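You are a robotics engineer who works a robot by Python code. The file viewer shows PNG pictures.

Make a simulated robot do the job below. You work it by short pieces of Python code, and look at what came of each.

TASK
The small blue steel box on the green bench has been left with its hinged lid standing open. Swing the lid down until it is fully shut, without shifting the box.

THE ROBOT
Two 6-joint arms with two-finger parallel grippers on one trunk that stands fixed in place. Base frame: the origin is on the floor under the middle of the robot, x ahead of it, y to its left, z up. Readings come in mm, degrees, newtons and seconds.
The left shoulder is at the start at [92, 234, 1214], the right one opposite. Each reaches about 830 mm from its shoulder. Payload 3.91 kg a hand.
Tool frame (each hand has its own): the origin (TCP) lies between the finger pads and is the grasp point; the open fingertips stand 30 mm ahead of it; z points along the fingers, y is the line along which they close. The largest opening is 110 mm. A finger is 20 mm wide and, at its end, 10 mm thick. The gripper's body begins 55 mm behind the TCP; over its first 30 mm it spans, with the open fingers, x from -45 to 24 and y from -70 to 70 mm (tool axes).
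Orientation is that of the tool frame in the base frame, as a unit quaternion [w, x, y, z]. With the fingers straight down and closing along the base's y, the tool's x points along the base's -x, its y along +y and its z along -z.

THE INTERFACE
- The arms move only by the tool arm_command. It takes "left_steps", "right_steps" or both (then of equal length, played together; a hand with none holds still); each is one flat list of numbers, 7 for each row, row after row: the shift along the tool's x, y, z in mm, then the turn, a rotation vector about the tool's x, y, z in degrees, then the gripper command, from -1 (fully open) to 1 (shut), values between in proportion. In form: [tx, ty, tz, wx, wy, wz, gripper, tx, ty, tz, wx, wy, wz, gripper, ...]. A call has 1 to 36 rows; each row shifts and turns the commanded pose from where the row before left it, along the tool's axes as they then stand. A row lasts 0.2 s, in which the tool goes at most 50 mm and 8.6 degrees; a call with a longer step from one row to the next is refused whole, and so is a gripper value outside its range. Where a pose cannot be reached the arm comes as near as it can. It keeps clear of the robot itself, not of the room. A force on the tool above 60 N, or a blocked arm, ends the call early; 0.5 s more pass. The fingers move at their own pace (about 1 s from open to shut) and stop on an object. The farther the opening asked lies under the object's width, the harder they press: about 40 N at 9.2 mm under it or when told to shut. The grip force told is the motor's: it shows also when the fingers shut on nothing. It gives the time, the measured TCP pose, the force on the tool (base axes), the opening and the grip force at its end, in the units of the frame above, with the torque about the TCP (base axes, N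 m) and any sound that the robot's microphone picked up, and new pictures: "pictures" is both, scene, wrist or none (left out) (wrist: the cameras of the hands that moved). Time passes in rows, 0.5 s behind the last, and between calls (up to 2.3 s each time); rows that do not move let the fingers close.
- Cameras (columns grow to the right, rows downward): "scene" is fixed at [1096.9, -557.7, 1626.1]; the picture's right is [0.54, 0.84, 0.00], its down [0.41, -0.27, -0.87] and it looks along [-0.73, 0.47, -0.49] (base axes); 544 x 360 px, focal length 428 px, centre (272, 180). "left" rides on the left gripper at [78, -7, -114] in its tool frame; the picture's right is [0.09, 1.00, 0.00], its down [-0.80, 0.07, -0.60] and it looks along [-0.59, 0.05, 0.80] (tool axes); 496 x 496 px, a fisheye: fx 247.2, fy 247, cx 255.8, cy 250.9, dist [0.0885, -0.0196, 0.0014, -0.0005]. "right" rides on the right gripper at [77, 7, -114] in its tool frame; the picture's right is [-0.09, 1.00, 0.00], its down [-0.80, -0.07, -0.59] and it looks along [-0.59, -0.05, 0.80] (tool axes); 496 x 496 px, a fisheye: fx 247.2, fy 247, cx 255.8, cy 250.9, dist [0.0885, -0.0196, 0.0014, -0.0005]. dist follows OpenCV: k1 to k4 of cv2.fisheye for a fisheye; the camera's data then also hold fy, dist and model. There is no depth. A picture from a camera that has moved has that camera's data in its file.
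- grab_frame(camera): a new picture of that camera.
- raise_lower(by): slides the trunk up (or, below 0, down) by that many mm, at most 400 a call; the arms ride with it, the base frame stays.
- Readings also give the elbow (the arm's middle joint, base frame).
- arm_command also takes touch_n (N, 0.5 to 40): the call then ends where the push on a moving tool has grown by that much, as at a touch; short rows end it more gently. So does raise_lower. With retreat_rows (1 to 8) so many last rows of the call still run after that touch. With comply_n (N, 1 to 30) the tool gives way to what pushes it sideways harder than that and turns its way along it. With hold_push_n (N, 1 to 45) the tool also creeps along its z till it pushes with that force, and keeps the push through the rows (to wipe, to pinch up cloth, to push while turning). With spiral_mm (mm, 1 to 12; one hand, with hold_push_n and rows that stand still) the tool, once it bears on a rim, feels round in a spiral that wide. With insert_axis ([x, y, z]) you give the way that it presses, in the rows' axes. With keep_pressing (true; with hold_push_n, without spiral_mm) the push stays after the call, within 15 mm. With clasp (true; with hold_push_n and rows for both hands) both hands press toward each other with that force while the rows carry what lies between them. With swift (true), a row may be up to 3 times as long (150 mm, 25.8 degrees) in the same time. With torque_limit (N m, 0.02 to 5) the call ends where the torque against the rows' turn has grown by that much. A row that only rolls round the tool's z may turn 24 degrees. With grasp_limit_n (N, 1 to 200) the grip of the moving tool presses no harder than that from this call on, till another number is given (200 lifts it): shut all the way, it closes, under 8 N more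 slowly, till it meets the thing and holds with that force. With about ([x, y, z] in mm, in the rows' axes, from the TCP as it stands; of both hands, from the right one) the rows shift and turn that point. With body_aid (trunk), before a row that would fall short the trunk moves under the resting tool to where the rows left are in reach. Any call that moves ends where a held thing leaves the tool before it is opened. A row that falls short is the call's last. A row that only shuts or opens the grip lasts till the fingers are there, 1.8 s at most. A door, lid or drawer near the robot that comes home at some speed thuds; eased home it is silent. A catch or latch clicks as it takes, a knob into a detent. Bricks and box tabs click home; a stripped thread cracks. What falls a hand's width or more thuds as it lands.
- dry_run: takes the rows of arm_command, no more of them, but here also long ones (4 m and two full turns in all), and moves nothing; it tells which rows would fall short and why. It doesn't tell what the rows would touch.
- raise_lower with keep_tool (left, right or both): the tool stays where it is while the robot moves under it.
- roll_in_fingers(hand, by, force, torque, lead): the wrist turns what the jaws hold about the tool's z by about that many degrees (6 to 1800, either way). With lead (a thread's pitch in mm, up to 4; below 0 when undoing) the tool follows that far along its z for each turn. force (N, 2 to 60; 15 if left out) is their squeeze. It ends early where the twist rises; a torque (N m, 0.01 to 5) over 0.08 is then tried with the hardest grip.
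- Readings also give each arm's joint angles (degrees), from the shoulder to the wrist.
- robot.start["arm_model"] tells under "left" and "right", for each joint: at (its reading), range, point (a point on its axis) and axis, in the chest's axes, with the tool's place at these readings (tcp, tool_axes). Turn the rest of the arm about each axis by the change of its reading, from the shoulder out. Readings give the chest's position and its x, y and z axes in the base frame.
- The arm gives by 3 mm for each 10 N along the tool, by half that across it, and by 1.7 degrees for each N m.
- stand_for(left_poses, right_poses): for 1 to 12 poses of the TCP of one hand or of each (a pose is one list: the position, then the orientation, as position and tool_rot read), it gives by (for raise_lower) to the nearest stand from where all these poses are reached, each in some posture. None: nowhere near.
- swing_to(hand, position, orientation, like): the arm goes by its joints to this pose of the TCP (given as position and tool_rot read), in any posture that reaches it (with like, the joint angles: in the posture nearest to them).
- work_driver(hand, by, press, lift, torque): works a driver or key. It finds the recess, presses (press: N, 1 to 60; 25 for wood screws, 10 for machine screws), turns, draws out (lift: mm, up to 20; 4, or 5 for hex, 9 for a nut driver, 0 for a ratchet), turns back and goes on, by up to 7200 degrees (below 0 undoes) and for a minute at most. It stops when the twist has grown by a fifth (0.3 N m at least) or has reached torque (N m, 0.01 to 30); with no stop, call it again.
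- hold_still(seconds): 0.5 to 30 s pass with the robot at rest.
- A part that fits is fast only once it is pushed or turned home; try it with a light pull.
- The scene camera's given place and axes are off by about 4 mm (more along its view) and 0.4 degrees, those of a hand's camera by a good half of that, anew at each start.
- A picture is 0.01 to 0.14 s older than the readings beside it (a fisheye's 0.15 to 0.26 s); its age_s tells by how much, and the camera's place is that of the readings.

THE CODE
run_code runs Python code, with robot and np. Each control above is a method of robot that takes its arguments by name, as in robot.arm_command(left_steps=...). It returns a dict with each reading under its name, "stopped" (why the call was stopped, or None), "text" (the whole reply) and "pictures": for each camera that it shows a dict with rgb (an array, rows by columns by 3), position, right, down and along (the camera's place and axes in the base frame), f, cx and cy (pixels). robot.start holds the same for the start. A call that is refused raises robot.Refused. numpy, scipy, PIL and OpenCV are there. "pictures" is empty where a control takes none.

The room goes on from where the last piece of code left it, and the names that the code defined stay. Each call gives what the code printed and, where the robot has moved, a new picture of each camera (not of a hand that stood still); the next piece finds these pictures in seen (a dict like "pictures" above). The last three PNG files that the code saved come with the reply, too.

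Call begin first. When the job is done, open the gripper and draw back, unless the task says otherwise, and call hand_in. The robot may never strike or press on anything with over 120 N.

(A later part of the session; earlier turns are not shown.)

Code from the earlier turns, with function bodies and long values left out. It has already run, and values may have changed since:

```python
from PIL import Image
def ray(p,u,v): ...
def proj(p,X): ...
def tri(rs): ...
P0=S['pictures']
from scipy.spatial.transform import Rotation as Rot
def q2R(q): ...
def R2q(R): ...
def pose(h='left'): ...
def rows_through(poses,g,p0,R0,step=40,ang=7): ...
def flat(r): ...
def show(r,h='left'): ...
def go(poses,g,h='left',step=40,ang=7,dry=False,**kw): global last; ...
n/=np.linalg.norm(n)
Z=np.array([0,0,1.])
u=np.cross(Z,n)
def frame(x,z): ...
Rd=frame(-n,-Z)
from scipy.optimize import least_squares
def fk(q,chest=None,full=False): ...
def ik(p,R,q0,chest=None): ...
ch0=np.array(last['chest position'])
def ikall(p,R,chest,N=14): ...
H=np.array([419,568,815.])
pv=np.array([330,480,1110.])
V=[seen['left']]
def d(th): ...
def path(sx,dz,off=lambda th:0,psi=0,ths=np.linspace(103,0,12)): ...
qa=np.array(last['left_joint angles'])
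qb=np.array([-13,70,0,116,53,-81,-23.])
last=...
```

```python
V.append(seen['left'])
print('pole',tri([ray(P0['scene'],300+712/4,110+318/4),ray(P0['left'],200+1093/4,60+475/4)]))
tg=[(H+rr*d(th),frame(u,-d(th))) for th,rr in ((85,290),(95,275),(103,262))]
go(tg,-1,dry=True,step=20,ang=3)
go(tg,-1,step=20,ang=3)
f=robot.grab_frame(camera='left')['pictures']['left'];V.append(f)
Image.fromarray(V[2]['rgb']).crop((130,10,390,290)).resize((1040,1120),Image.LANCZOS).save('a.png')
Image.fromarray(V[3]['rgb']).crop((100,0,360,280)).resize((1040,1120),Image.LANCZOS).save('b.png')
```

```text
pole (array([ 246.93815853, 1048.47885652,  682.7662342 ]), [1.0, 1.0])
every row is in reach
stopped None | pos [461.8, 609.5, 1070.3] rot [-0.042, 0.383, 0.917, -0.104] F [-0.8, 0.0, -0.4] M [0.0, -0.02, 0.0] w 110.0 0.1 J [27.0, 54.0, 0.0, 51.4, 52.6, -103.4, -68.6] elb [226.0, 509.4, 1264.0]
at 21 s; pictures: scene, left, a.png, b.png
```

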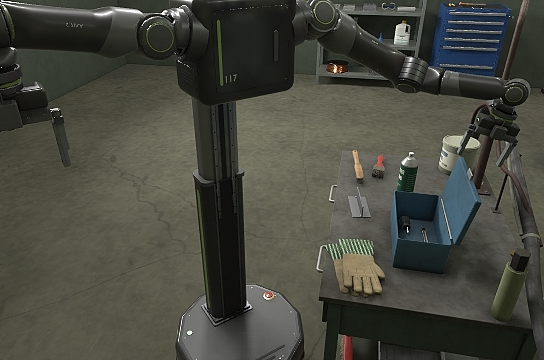

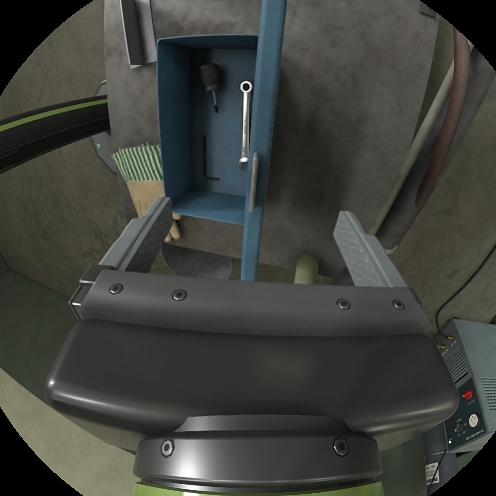

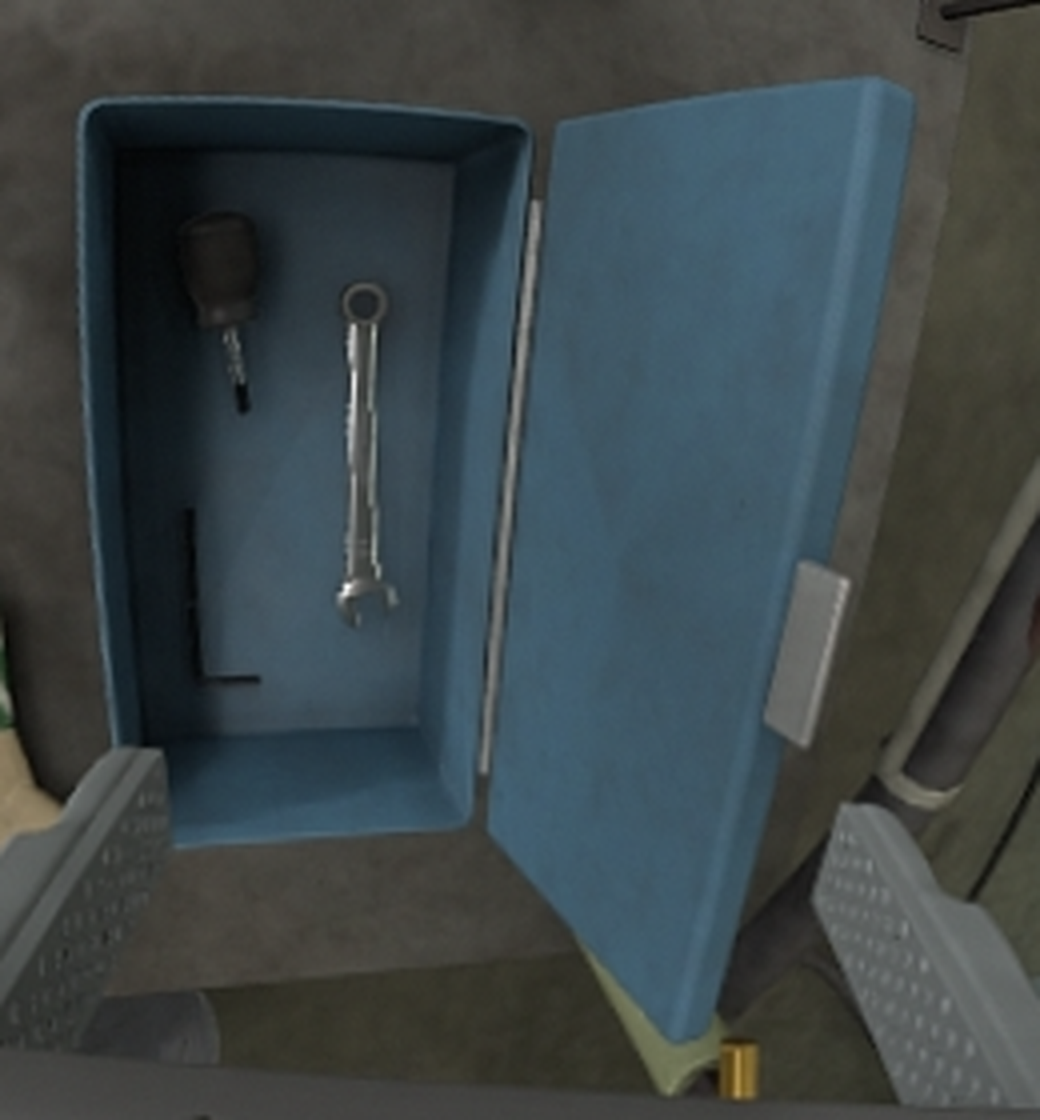

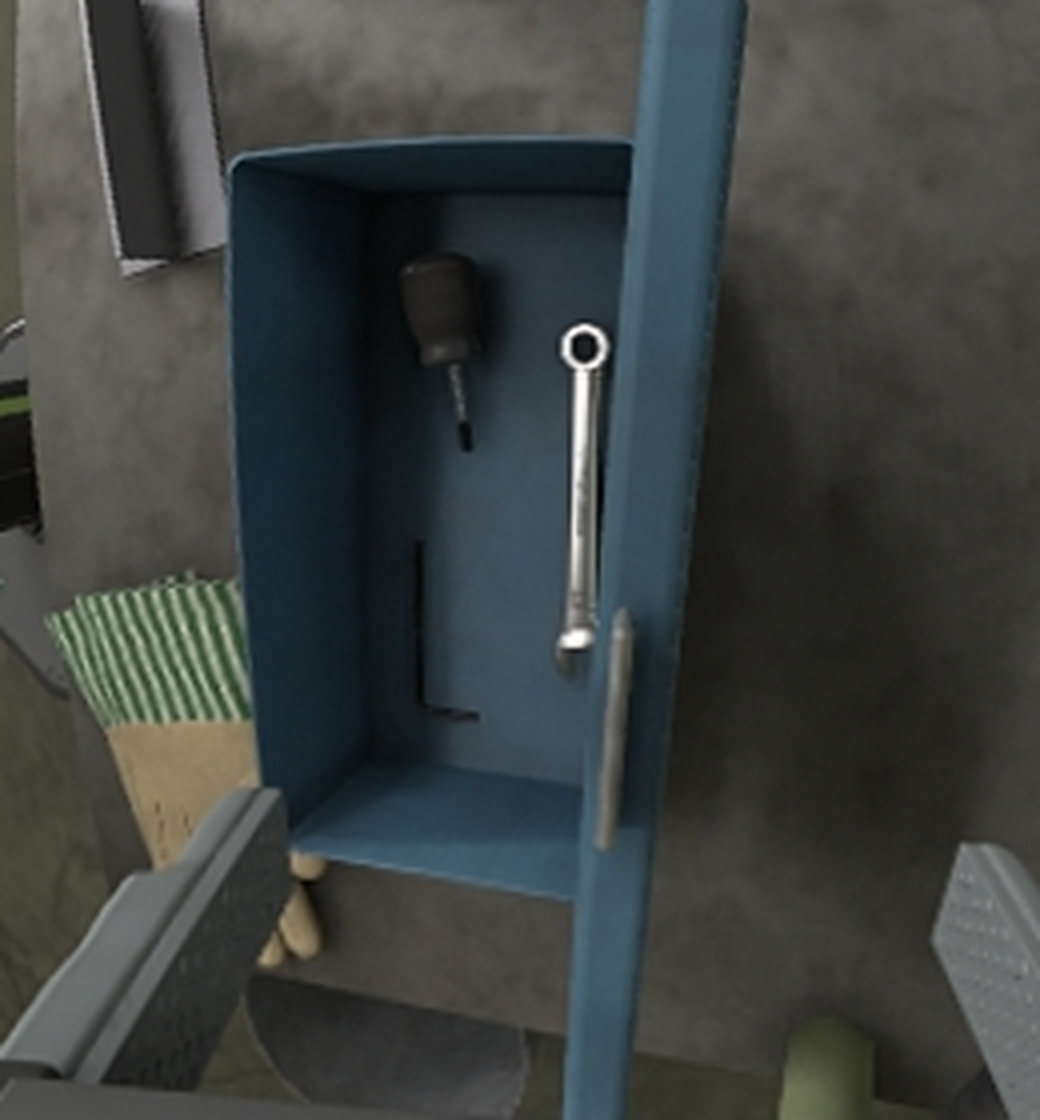

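```python
off={1:(100,30),2:(130,10),3:(100,0)}
def r_(i,x,y):
    if i=='s': return ray(P0['scene'],430+x/15-.5,145+y/15-.5)
    if i=='s4': return ray(P0['scene'],300+x/4-.5,110+y/4-.5)
    if i=='l0': return ray(P0['left'],200+x/4-.5,60+y/4-.5)
    return ray(V[i],off[i][0]+x/4-.5,off[i][1]+y/4-.5)
obs={'tipF':[(1,698,752),(2,845,577),(3,622,637)],'tipN':[(1,503,741),(2,805,746),(3,604,848)],
'baseF':[(1,700,685),(2,799,562),(3,617,610)],'baseN':[(1,511,673),(2,765,720)],
'hF':[(1,1007,244),(2,537,200),('l0',760,567)],'hN':[(1,260,180),(2,484,773),('l0',448,763)],
'A':[(2,82,100),(3,230,158),('l0',692,334)],'B':[(3,290,848),('l0',275,628)],
'C':[(1,175,168),(2,472,826),('l0',412,778)],'D':[(1,1097,247),(2,532,120),('l0',789,533)],
'lidhF':[(1,1088,277),(2,557,123)],'lidhN':[(1,174,199),(2,489,833)],
'lidtF':[(1,1148,708),(2,872,78)],'lidtN':[(1,46,640),(2,672,1038)]}
X={}
for k,o in obs.items():
    x,e=tri([r_(*a) for a in o]);X[k]=x;v=x-H
    print(k,x.round(1),'u,n,z',np.round([v@u,v@n,v[2]],1),e,'r %.1f th %.1f'%(np.hypot(v@n,v[2]),np.degrees(np.arctan2(v[2],-v@n))))
for k,o in {'tipF':[('s',592,345)],'tipN':[('s',635,462)]}.items():
    print(k,tri([r_(*a) for a in o+obs[k]]))
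```

```text
tipF [430.7 614.6 995.7] u,n,z [ 24.8  41.1 180.7] [2.1, 2.4, 0.4] r 185.3 th 102.8
tipN [464.3 580.8 996.1] u,n,z [-22.9  41.1 181.1] [2.7, 1.8, 0.9] r 185.7 th 102.8
baseF [427.4 611.2 979.3] u,n,z [ 24.7  36.4 164.3] [2.3, 1.5, 0.8] r 168.3 th 102.5
baseN [462.2 578.4 978.6] u,n,z [-23.   38.  163.6] [2.1, 2.1] r 167.9 th 103.1
hF [335.7 657.5 811. ] u,n,z [122.2   4.   -4. ] [3.0, 3.1, 0.7] r 5.7 th -135.1
hN [507.7 484.6 811. ] u,n,z [-121.7    4.1   -4. ] [3.8, 2.9, 1.3] r 5.8 th -135.3
A [199.4 561.8 817.5] u,n,z [ 150.4 -160.1    2.5] [2.0, 0.7, 2.2] r 160.1 th 0.9
B [416.1 353.9 807.3] u,n,z [-149.8 -153.    -7.7] [0.2, 0.2] r 153.2 th -2.9
C [524.3 461.6 809.8] u,n,z [-149.6   -0.4   -5.2] [3.8, 2.0, 1.8] r 5.2 th -86.0
D [310.8 675.7 806.5] u,n,z [152.6  -0.8  -8.5] [2.6, 3.0, 3.4] r 8.6 th -84.6
lidhF [316.6 680.7 816.3] u,n,z [152.1   6.9   1.3] [2.6, 2.6] r 7.0 th 169.6
lidhN [528.  466.7 820.5] u,n,z [-148.7    5.8    5.5] [2.8, 2.8] r 8.0 th 136.9
lidtF [338.5 704.  969.2] u,n,z [153.2  38.9 154.2] [1.5, 1.5] r 159.0 th 104.1
lidtN [545.8 487.6 976.8] u,n,z [-146.4   33.2  161.8] [2.9, 2.9] r 165.2 th 101.6
tipF (array([430.3556343 , 614.18088975, 995.43860124]), [1.3, 2.3, 2.3, 0.5])
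tipN (array([464.68748762, 580.36322628, 994.67129109]), [2.1, 3.2, 1.8, 0.9])
at 21 s; pictures: none, as the robot has not moved
```

```python
def px(i,x,y):
    if i=='s': return P0['scene'],np.array([430+x/15-.5,145+y/15-.5])
    if i=='s4': return P0['scene'],np.array([300+x/4-.5,110+y/4-.5])
    if i=='l0': return P0['left'],np.array([200+x/4-.5,60+y/4-.5])
    return V[i],np.array([off[i][0]+x/4-.5,off[i][1]+y/4-.5])
ob2={k:list(v) for k,v in obs.items()}
ob2['tipF'].append(('s',592,345));ob2['tipN'].append(('s',635,462))
ob2['A'].append(('s4',382,325));ob2['B'].append(('s4',390,514));ob2['C'].append(('s4',603,541));ob2['D'].append(('s4',558,343))
ob2['hF'].append(('s4',566,357));ob2['hN'].append(('s4',606,515))
def adj(p,c):
    M=np.column_stack([p['right'],p['down'],p['along']]);M2=M@Rot.from_rotvec(np.radians(c[3:6])).as_matrix()
    q=dict(p);q['position']=p['position']+M@c[:3];q['right'],q['down'],q['along']=M2.T;return q
names='hx hy hz yaw a nf nb zr th rb rt tw to hl r0 r1 lo'.split()
x0=np.r_[421.8,570.8,811,44.8,150,-160,-4,-1,103,170,187,24,0,122,6,165,-1,np.zeros(12)]
def model(x):
    hx,hy,hz,yaw,a,nf,nb,zr,th,rb,rt,tw,to,hl,r0,r1,lo=x[:17]
    Hh=np.array([hx,hy,hz]);nn=np.array([np.cos(np.radians(yaw)),np.sin(np.radians(yaw)),0]);uu=np.cross(Z,nn)
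    t=np.radians(th);dd=-nn*np.cos(t)+Z*np.sin(t);mm=nn*np.sin(t)+Z*np.cos(t)
    m={}
    for s,k in ((1,'F'),(-1,'N')):
        m['tip'+k]=Hh+s*tw*uu+rt*dd+to*mm;m['base'+k]=Hh+s*tw*uu+rb*dd+(to-1)*mm;m['h'+k]=Hh+s*hl*uu
        m['lidh'+k]=Hh+s*a*uu+r0*dd+lo*mm;m['lidt'+k]=Hh+s*a*uu+r1*dd+lo*mm
    m['A']=Hh+a*uu+nf*nn+zr*Z;m['B']=Hh-a*uu+nf*nn+zr*Z;m['C']=Hh-a*uu+nb*nn+zr*Z;m['D']=Hh+a*uu+nb*nn+zr*Z
    return m
def res(x):
    m=model(x);r=[]
    for k,o in ob2.items():
        for a in o:
            p,uv=px(*a);c=x[23:29] if a[0] in('s','s4') else x[17:23]
            r+=list((proj(adj(p,c),m[k])-uv)/0.7)
    return np.r_[r,x[17:20]/2.5,x[20:23]/0.3,x[23:26]/4,x[26:29]/0.4]
s=least_squares(res,x0,loss='soft_l1');xf=s.x
sd=np.sqrt(np.diag(np.linalg.inv(s.jac.T@s.jac)))
for k,v,e in zip(names,xf,sd):print(k,round(v,1),round(e,1))
print(xf[17:].round(2),np.sqrt(np.mean(s.fun**2)))
m=model(xf);print((m['tipF']+m['tipN'])/2,(m['baseF']+m['baseN'])/2)
```

```text
hx 421.0 0.7
hy 572.4 0.9
hz 818.4 2.2
yaw 45.1 0.2
a 148.7 0.7
nf -158.7 1.6
nb -4.2 1.1
zr -3.4 1.7
th 100.7 0.4
rb 164.2 1.8
rt 181.5 1.8
tw 23.6 0.3
to 5.2 1.9
hl 119.3 0.8
r0 4.2 1.9
r1 159.7 1.8
lo 2.6 1.5
[ 1.83 -2.25  1.51 -0.49  0.18  0.18  1.44  0.56 -0.35  0.03  0.1  -0.2 ] 0.9256006904399292
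[448.43540568 599.93311466 995.67840863] [445.47351331 596.9606882  978.90821417]
at 21 s; pictures: none, as the robot has not moved
```

```python
H=xf[:3].copy();n=np.array([np.cos(np.radians(xf[3])),np.sin(np.radians(xf[3])),0]);u=np.cross(Z,n);camc=xf[17:23]
def mm(th): t=np.radians(th);return n*np.sin(t)+Z*np.cos(t)
def arc(th,rtip,to=5.2,du=0): return H+(rtip+30)*d(th)+to*mm(th)+du*u, frame(u,-d(th))
def gw(w): return 1-2*w/110
th0=100.8
go([arc(th0,215),arc(th0,192),arc(th0,192),arc(th0,192)],gw(22),step=8,ang=2)
def look(name='a.png',box=(176,130,336,290),k=6):
    f=robot.grab_frame(camera='left')['pictures']['left'];V.append(f)
    Image.fromarray(f['rgb']).crop(box).resize(((box[2]-box[0])*k,(box[3]-box[1])*k),Image.BICUBIC).save(name);return f
f=look()
for k in ('tipF','tipN','baseF','baseN'): print(k,((proj(adj(f,camc),m[k])+.5-[176,130])*6).round())
```

```text
stopped None | pos [453.7, 604.7, 1035.9] rot [-0.038, 0.381, 0.92, -0.087] F [0.1, -0.6, 0.0] M [-0.01, -0.01, 0.0] w 21.7 0.0 J [23.4, 52.1, 0.0, 52.8, 51.7, -98.4, -67.7] elb [216.7, 503.9, 1247.5]
tipF [481. 287.]
tipN [449. 651.]
baseF [472. 236.]
baseN [443. 578.]
at 23 s; pictures: scene, left, a.png
```

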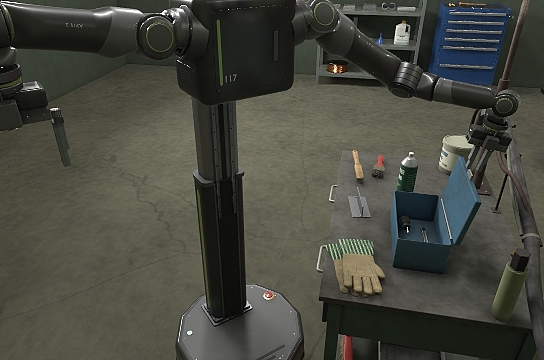

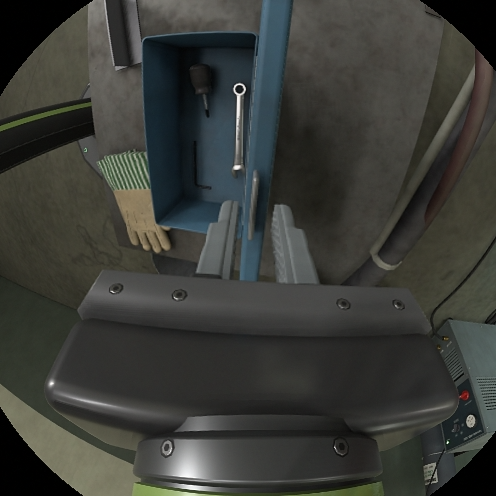

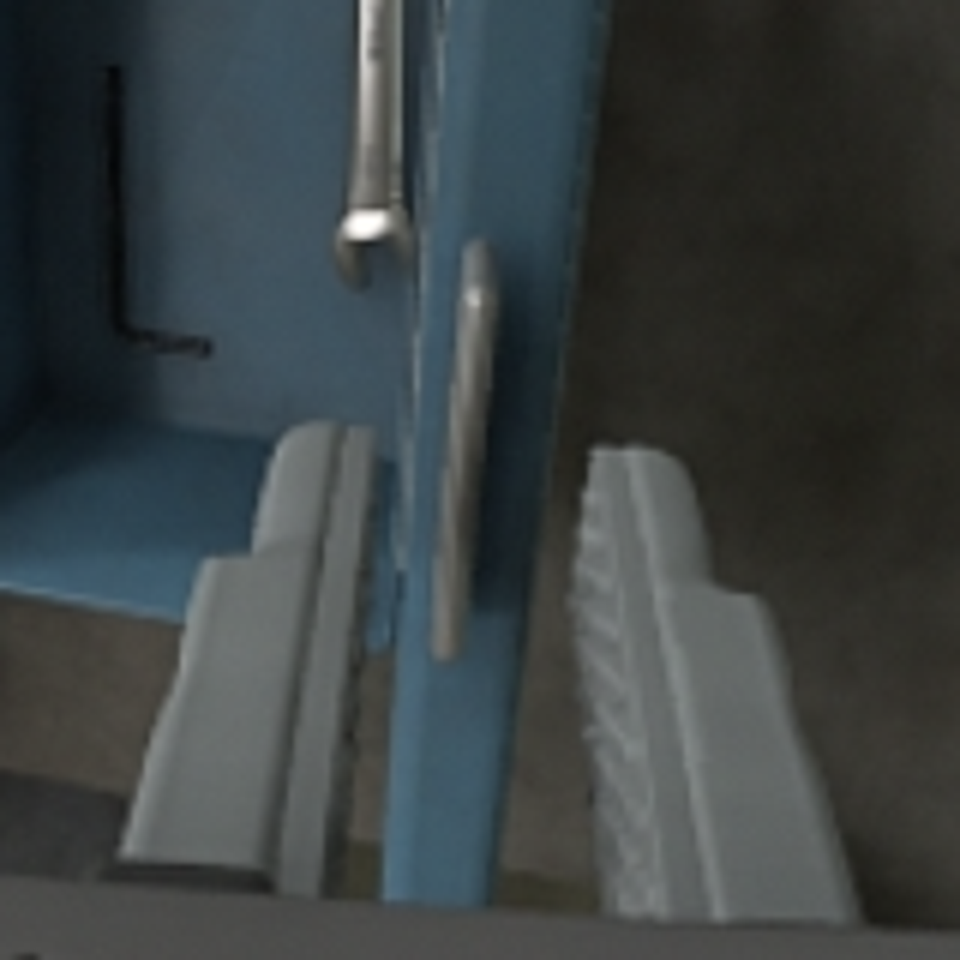

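```python
p,R=pose()
for y in (-10.85,10.85):
    print(((proj(adj(f,camc),p+R@np.array([10,y,30]))+.5-[176,130])*6).round())
go([arc(th0,168.5,4.6)],gw(22),step=3,touch_n=3)
if not last['stopped']:
    last=robot.arm_command(left_steps=flat([[0]*6+[gw(w)] for w in (18,14,11,8,8,8)]));show(last)
f=look()
def where():
    p,R=pose();t=p+30*R[:,2]-H;th=np.degrees(np.arctan2(-R[2,2],R[:,2]@n))
    print('tool th %.1f  rtip %.1f  to %.1f  u %.1f'%(th,t@d(th),t@mm(th),t@u))
where()
```

```text
[362. 439.]
[567. 454.]
stopped None | pos [451.6, 601.4, 1011.4] rot [-0.038, 0.382, 0.919, -0.087] F [-0.7, 0.2, 0.4] M [0.03, 0.0, -0.03] w 21.7 0.0 J [23.0, 50.2, 0.0, 50.4, 50.3, -95.6, -69.0] elb [214.8, 496.0, 1235.4]
stopped None | pos [451.2, 601.5, 1011.3] rot [-0.036, 0.381, 0.92, -0.088] F [-1.1, -1.3, 0.0] M [-0.04, 0.01, 0.0] w 7.5 0.8 J [23.0, 50.2, 0.0, 50.1, 50.6, -95.5, -69.2] elb [214.8, 496.0, 1235.4]
tool th 100.9  rtip 167.4  to 4.7  u -0.9
at 26 s; pictures: scene, left, a.png
```

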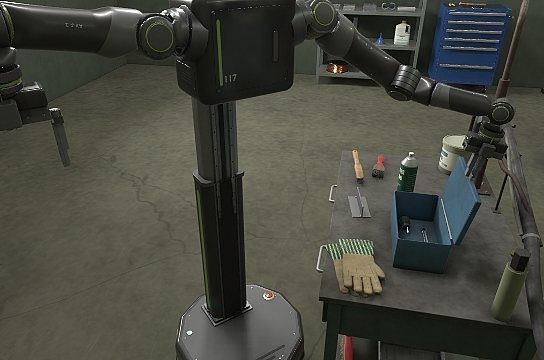

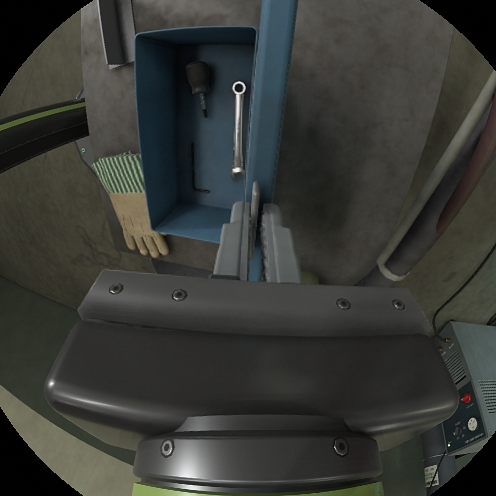

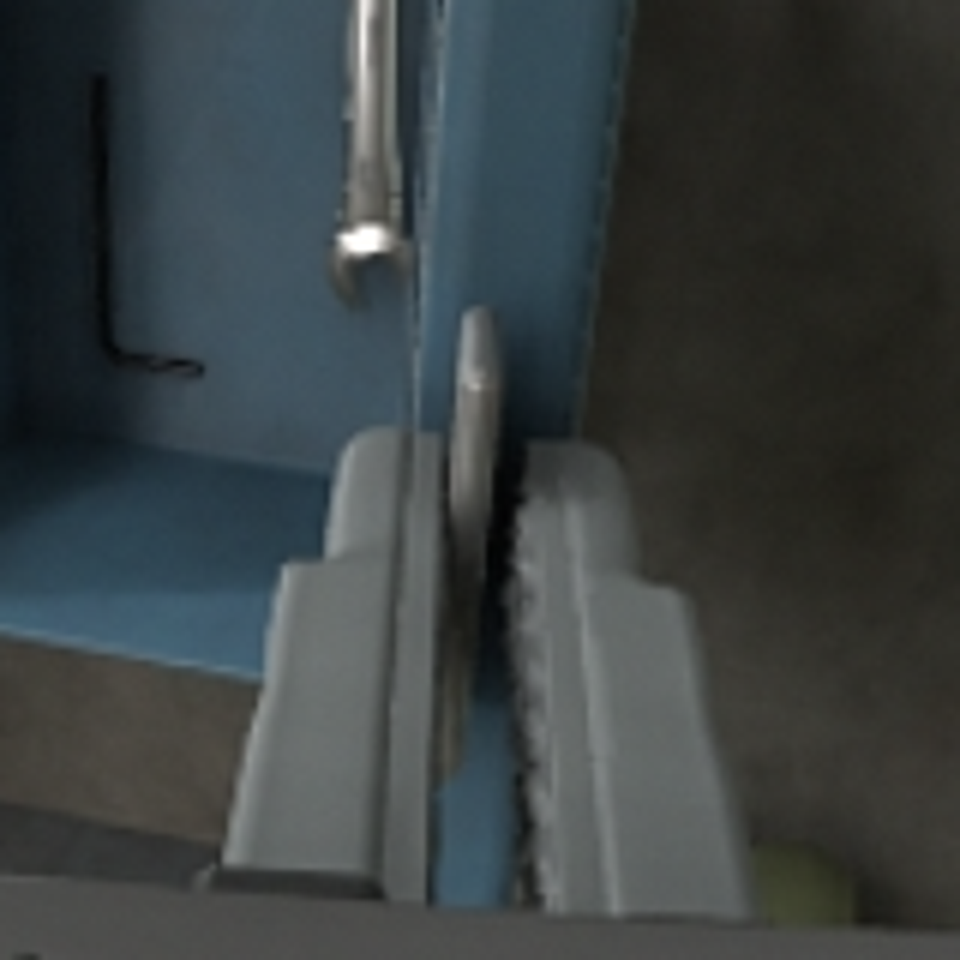

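```python
go([arc(t,169.5,4) for t in np.linspace(97,0,25)],gw(8),dry=True)
G=gw(8)
go([arc(t,169.3,4) for t in np.linspace(99.5,80,14)],G,touch_n=7)
f=look();where()
```

```text
every row is in reach
stopped None | pos [398.0, 550.6, 1016.0] rot [0.034, 0.38, 0.921, 0.084] F [1.0, 0.2, 0.0] M [0.0, 0.0, -0.02] w 7.2 0.4 J [-3.6, 54.0, 0.0, 93.3, 46.3, -81.3, -42.3] elb [79.6, 520.9, 1221.5]
tool th 79.6  rtip 170.1  to 4.5  u 0.9
at 30 s; pictures: scene, left, a.png
```

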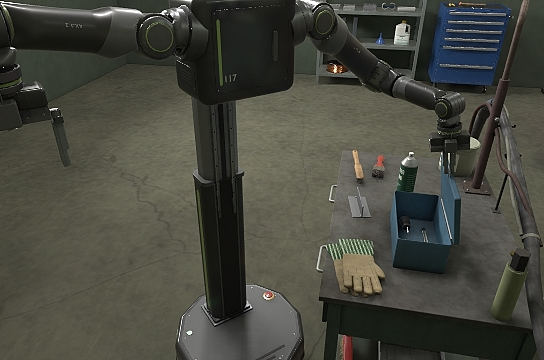

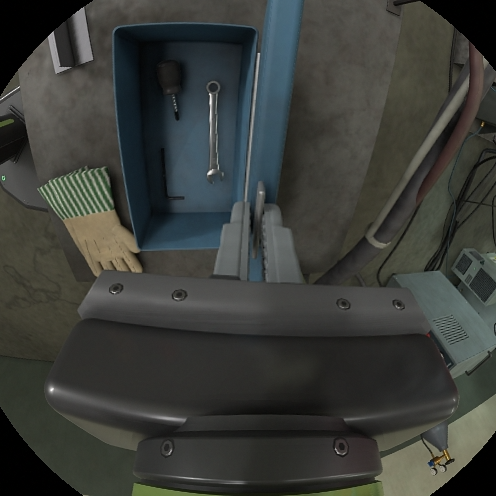

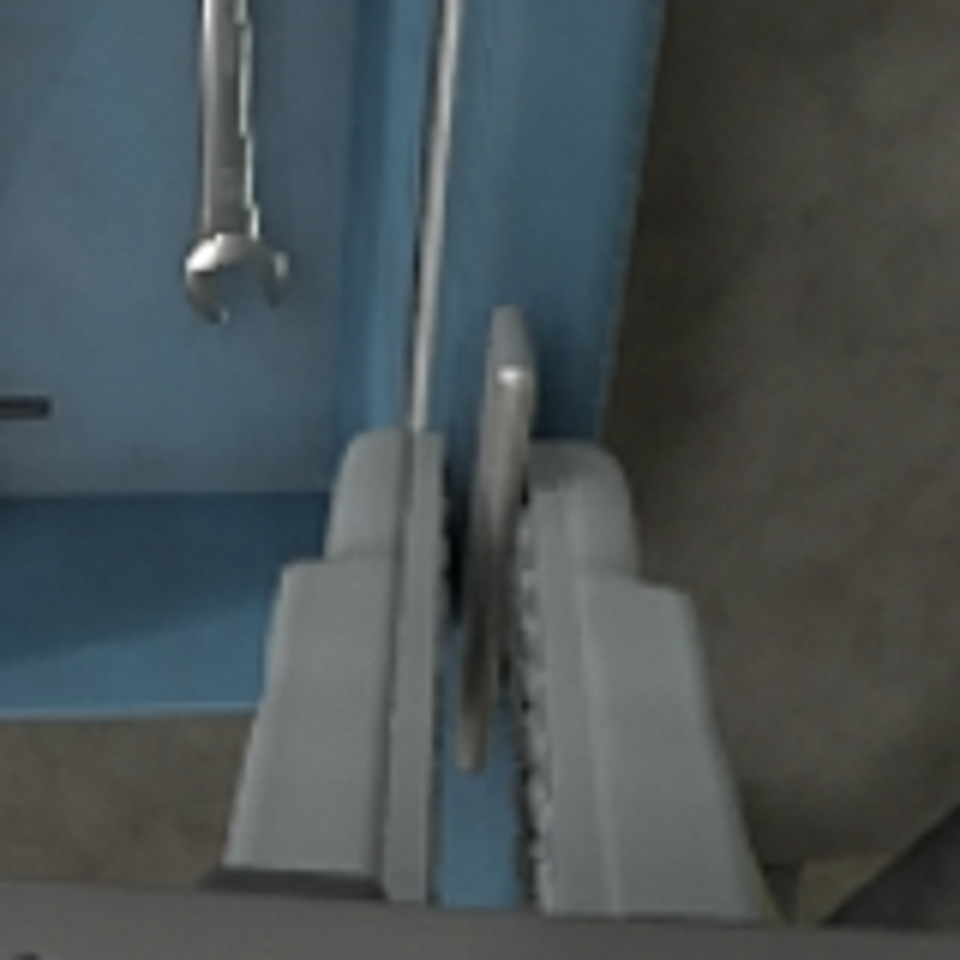

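```python
go([arc(t,169.3,4) for t in np.linspace(78,50,19)],G,touch_n=7)
f=look();where()
```

```text
stopped None | pos [334.5, 483.0, 972.3] rot [0.129, 0.358, 0.87, 0.313] F [-1.1, -1.2, -0.6] M [-0.02, 0.03, 0.01] w 7.3 1.0 J [-23.4, 32.8, 0.0, 112.4, -2.7, -63.3, -29.3] elb [-37.9, 420.7, 1152.3]
tool th 50.4  rtip 167.9  to 2.3  u -1.8
at 35 s; pictures: scene, left, a.png
```

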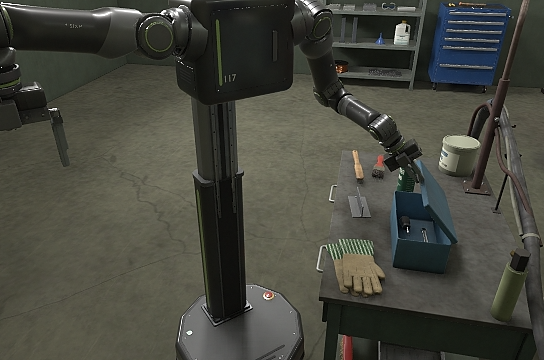

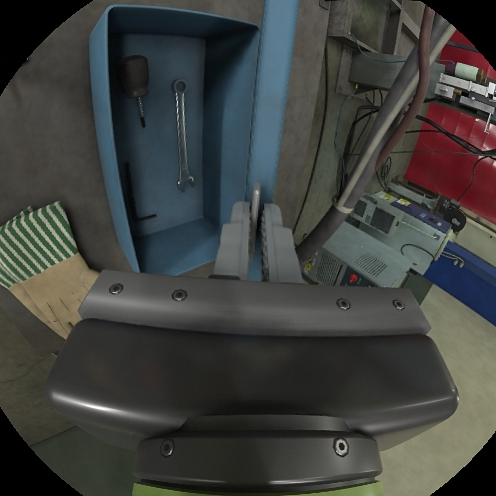

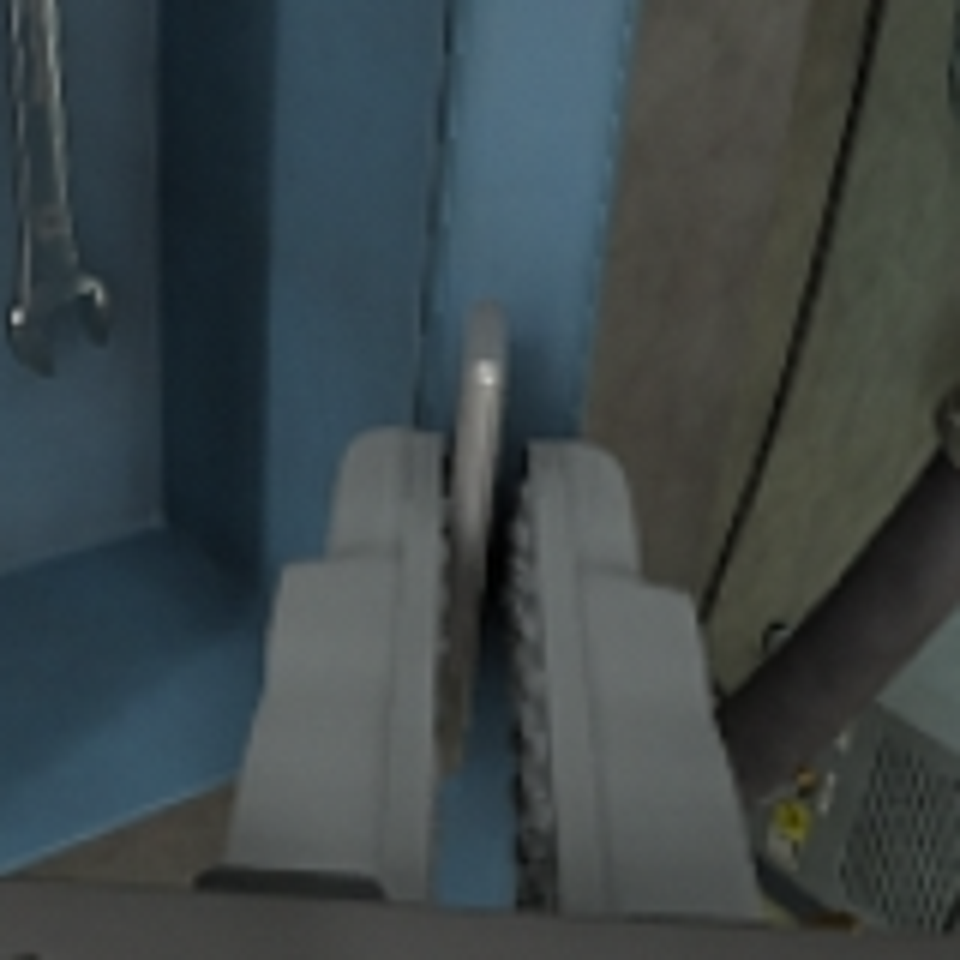

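```python
go([arc(t,169.3,4) for t in np.linspace(48.5,18,24)],G,touch_n=7)
f=look();where()
```

```text
stopped None | pos [290.1, 441.2, 883.2] rot [0.225, 0.308, 0.746, 0.545] F [-1.3, 0.1, -2.5] M [0.0, 0.03, -0.01] w 7.3 0.5 J [-27.4, 8.0, 0.0, 83.9, -94.9, -36.0, 31.4] elb [-71.5, 275.7, 1112.8]
tool th 17.7  rtip 166.2  to 5.4  u 0.1
at 40 s; pictures: scene, left, a.png
```

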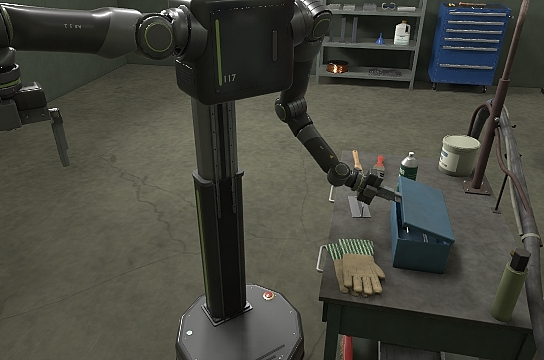

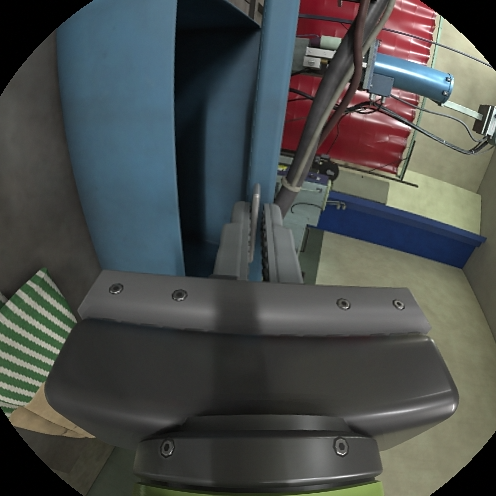

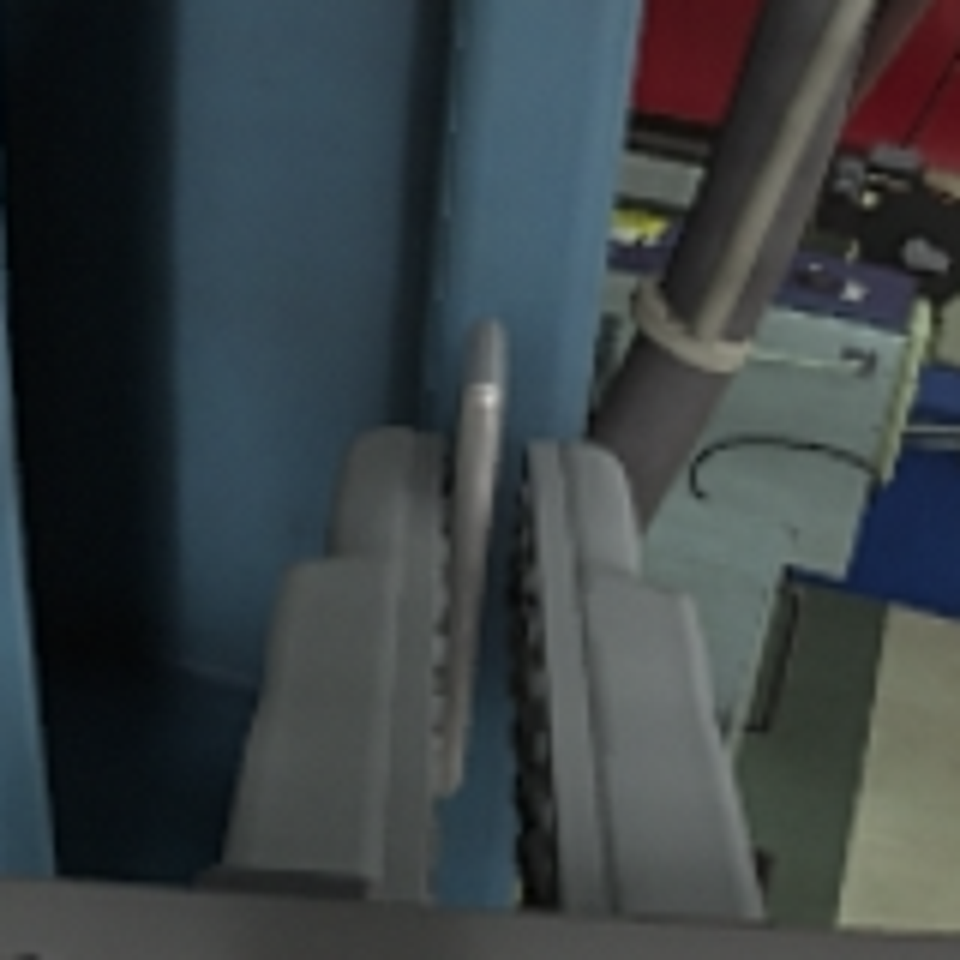

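```python
go([arc(17.5,168.5,4),arc(17,170.5,4)]+[arc(t,170.5,4) for t in np.linspace(16,7,10)],G,touch_n=6)
f=look();where()
```

```text
stopped None | pos [281.8, 431.9, 848.0] rot [0.255, 0.287, 0.692, 0.612] F [-0.4, 1.0, -1.8] M [0.02, 0.06, 0.06] w 7.3 0.7 J [-21.0, 5.7, 0.0, 62.5, -123.2, -50.3, 60.2] elb [-32.5, 267.4, 1098.4]
tool th 7.0  rtip 169.9  to 5.4  u -0.7
at 43 s; pictures: scene, left, a.png
```

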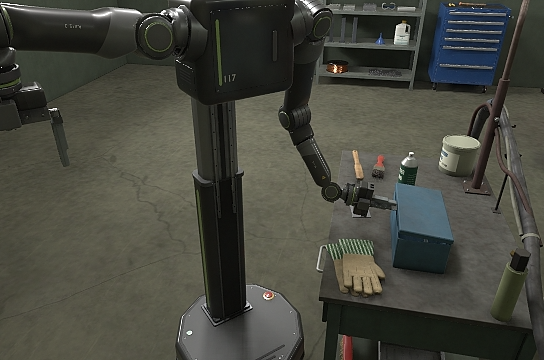

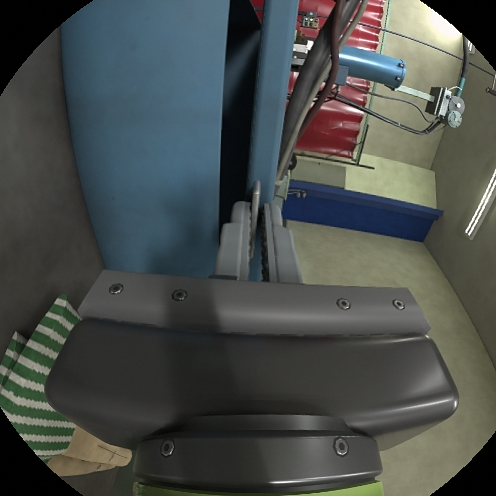

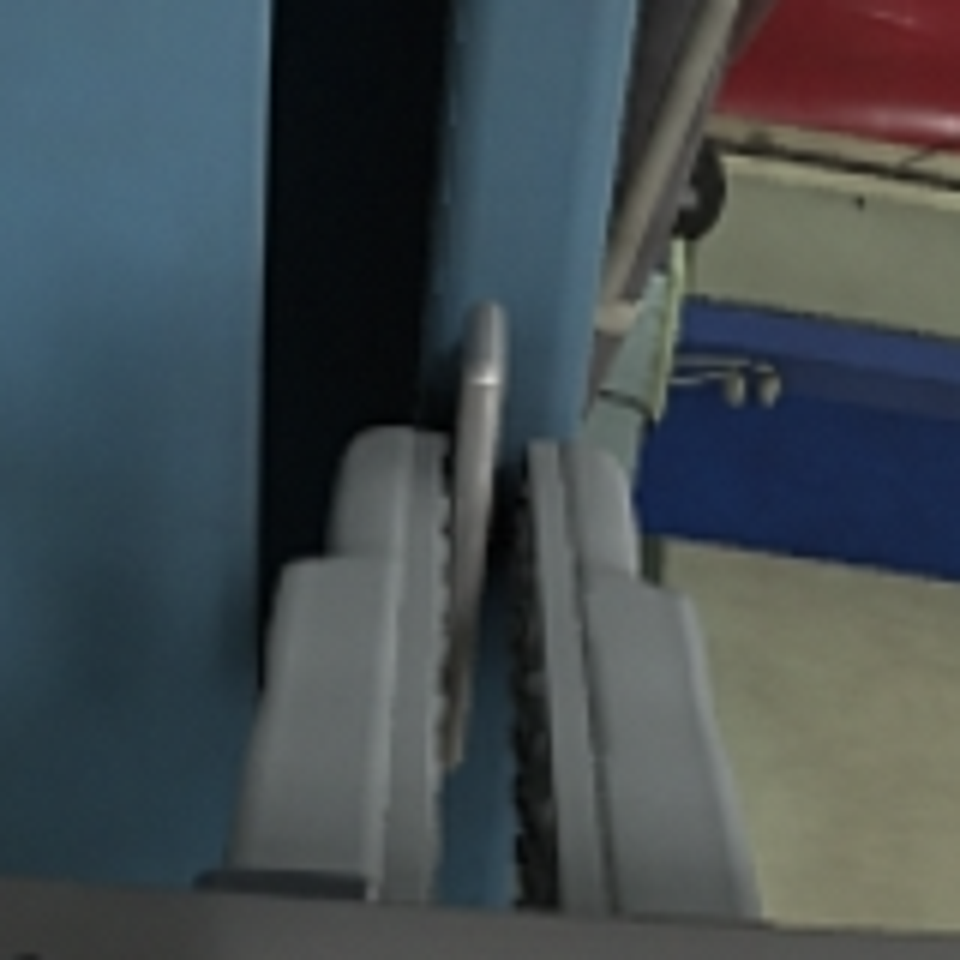

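```python
go([arc(t,170.5,4) for t in np.r_[np.linspace(6.4,2,8),np.linspace(1.7,0,7)]],G,touch_n=5)
f=look();where()
last=robot.hold_still(seconds=1);show(last)
```

```text
stopped stopped in row 15 (left hand): the force on the tool changed by as much as was asked; the commanded pose now lies on the row's line, as far along as the tool got | pos [277.4, 430.1, 824.8] rot [0.269, 0.27, 0.653, 0.654] F [0.4, 0.9, 1.8] M [0.0, -0.04, 0.03] w 7.3 0.3 J [-12.8, 5.4, 0.0, 42.0, -131.4, -65.3, 72.4] elb [19.7, 266.6, 1085.3]
  >> heard: thud
tool th -0.0  rtip 172.1  to 6.6  u 1.3
stopped None | pos [277.4, 430.0, 824.8] rot [0.269, 0.27, 0.653, 0.654] F [0.3, 0.5, 1.7] M [-0.02, -0.02, 0.04] w 7.3 0.7 J [-12.8, 5.4, 0.0, 42.0, -131.4, -65.3, 72.4] elb [19.7, 266.6, 1085.3]
at 48 s; pictures: scene, left, a.png
```

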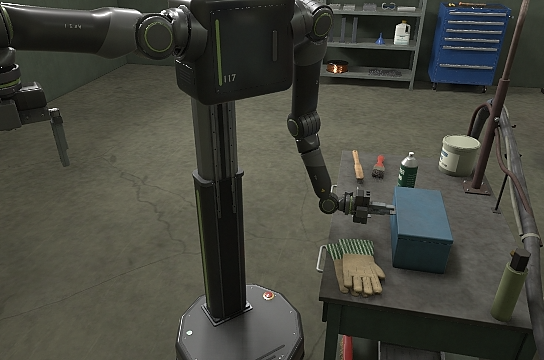

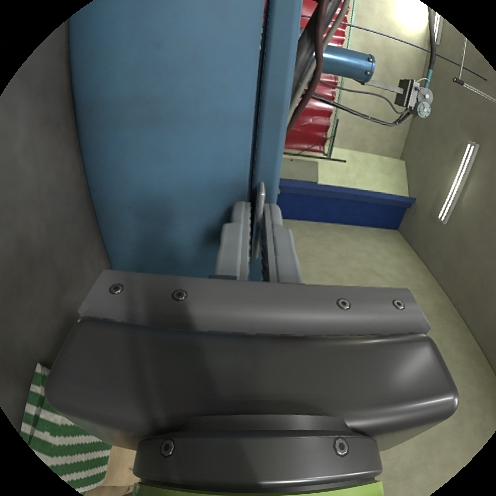

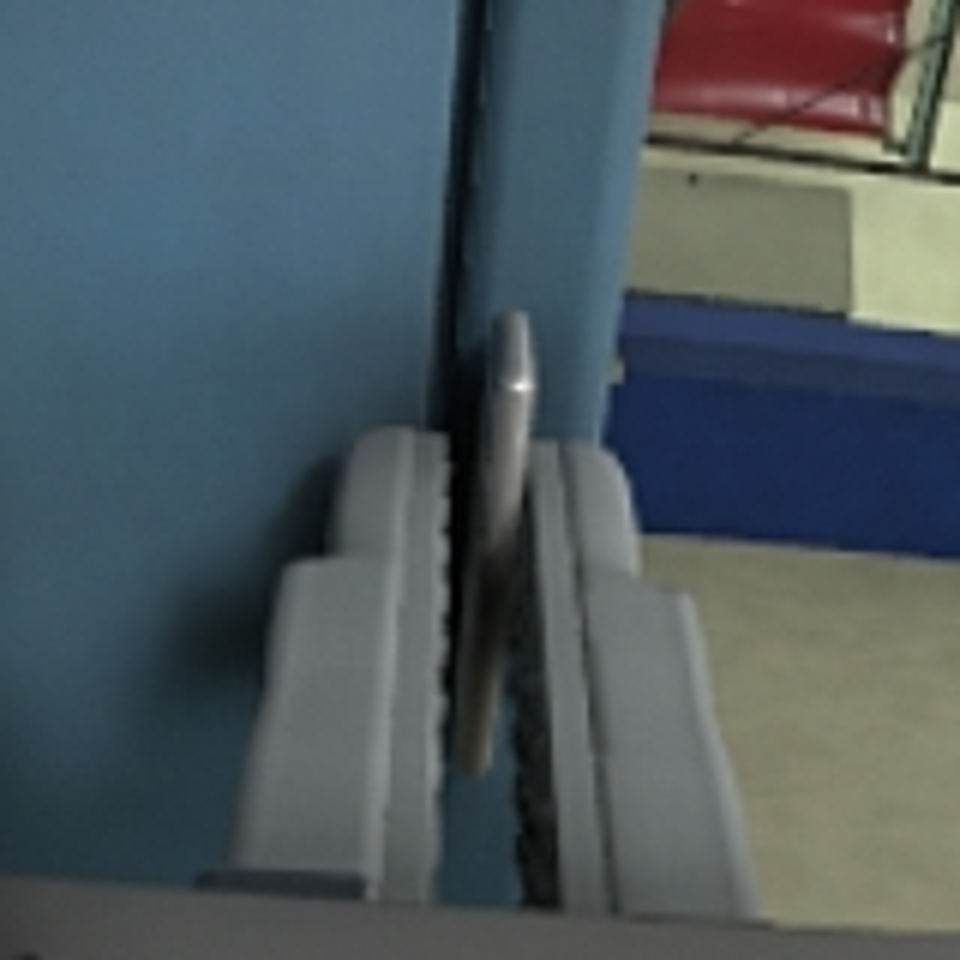

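```python
Image.fromarray(f['rgb']).crop((210,0,330,200)).resize((720,1200),Image.BICUBIC).save('a.png')
g=robot.grab_frame(camera='scene')['pictures']['scene']
a=Image.fromarray(g['rgb']).crop((370,175,470,285)).resize((800,880),Image.BICUBIC)
b=Image.fromarray(P0['scene']['rgb']).crop((370,175,470,285)).resize((800,880),Image.BICUBIC)
c=Image.new('RGB',(1600,880));c.paste(a,(0,0));c.paste(b,(800,0));c.save('b.png')
```

```text
at 48 s; pictures: a.png, b.png
```

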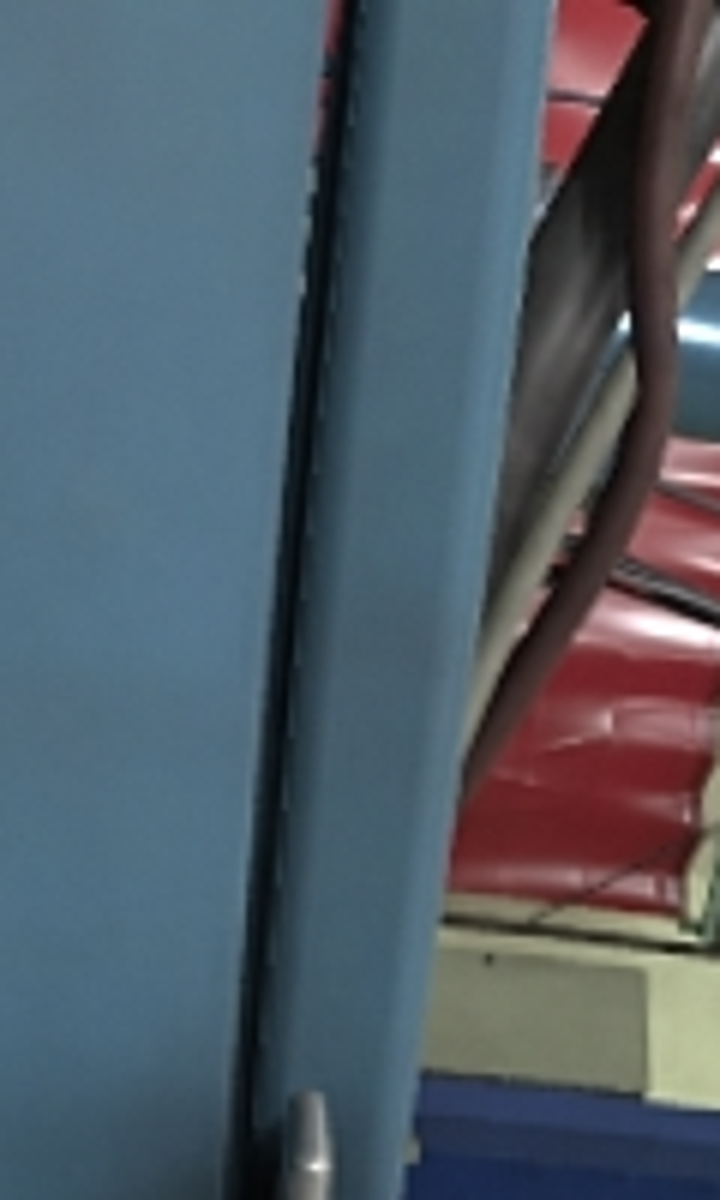

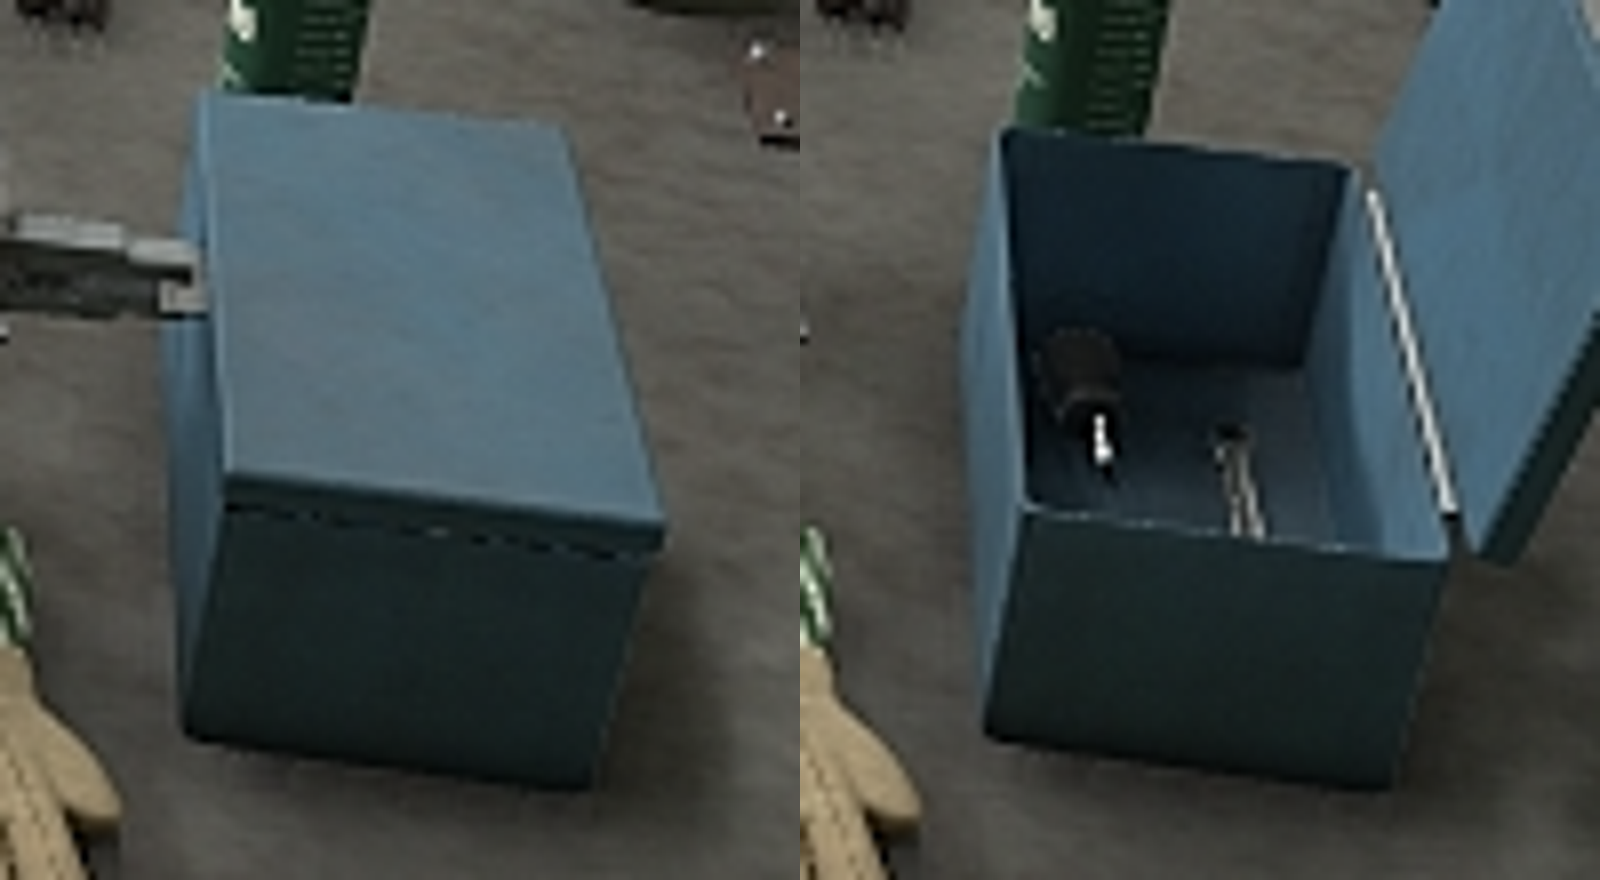

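```python
f0=f
p,R=pose()
go([(p-Z*k,R) for k in np.arange(0.4,4.1,0.4)],G,touch_n=6)
f=look();where()
c=Image.new('RGB',(1200,1200))
for i,ff in enumerate((f0,f)): c.paste(Image.fromarray(ff['rgb']).crop((220,0,320,200)).resize((600,1200),Image.BICUBIC),(600*i,0))
c.save('b.png')
```

```text
stopped stopped in row 8 (left hand): the force on the tool changed by as much as was asked; the commanded pose now lies on the row's line, as far along as the tool got | pos [277.9, 429.8, 824.7] rot [0.27, 0.269, 0.653, 0.654] F [1.0, 0.0, 2.4] M [0.03, 0.03, 0.0] w 7.3 1.1 J [-12.7, 5.4, 0.0, 41.9, -131.4, -65.4, 72.5] elb [18.5, 266.0, 1083.9]
tool th -0.1  rtip 172.0  to 6.7  u 0.8
at 50 s; pictures: scene, a.png, b.png
```

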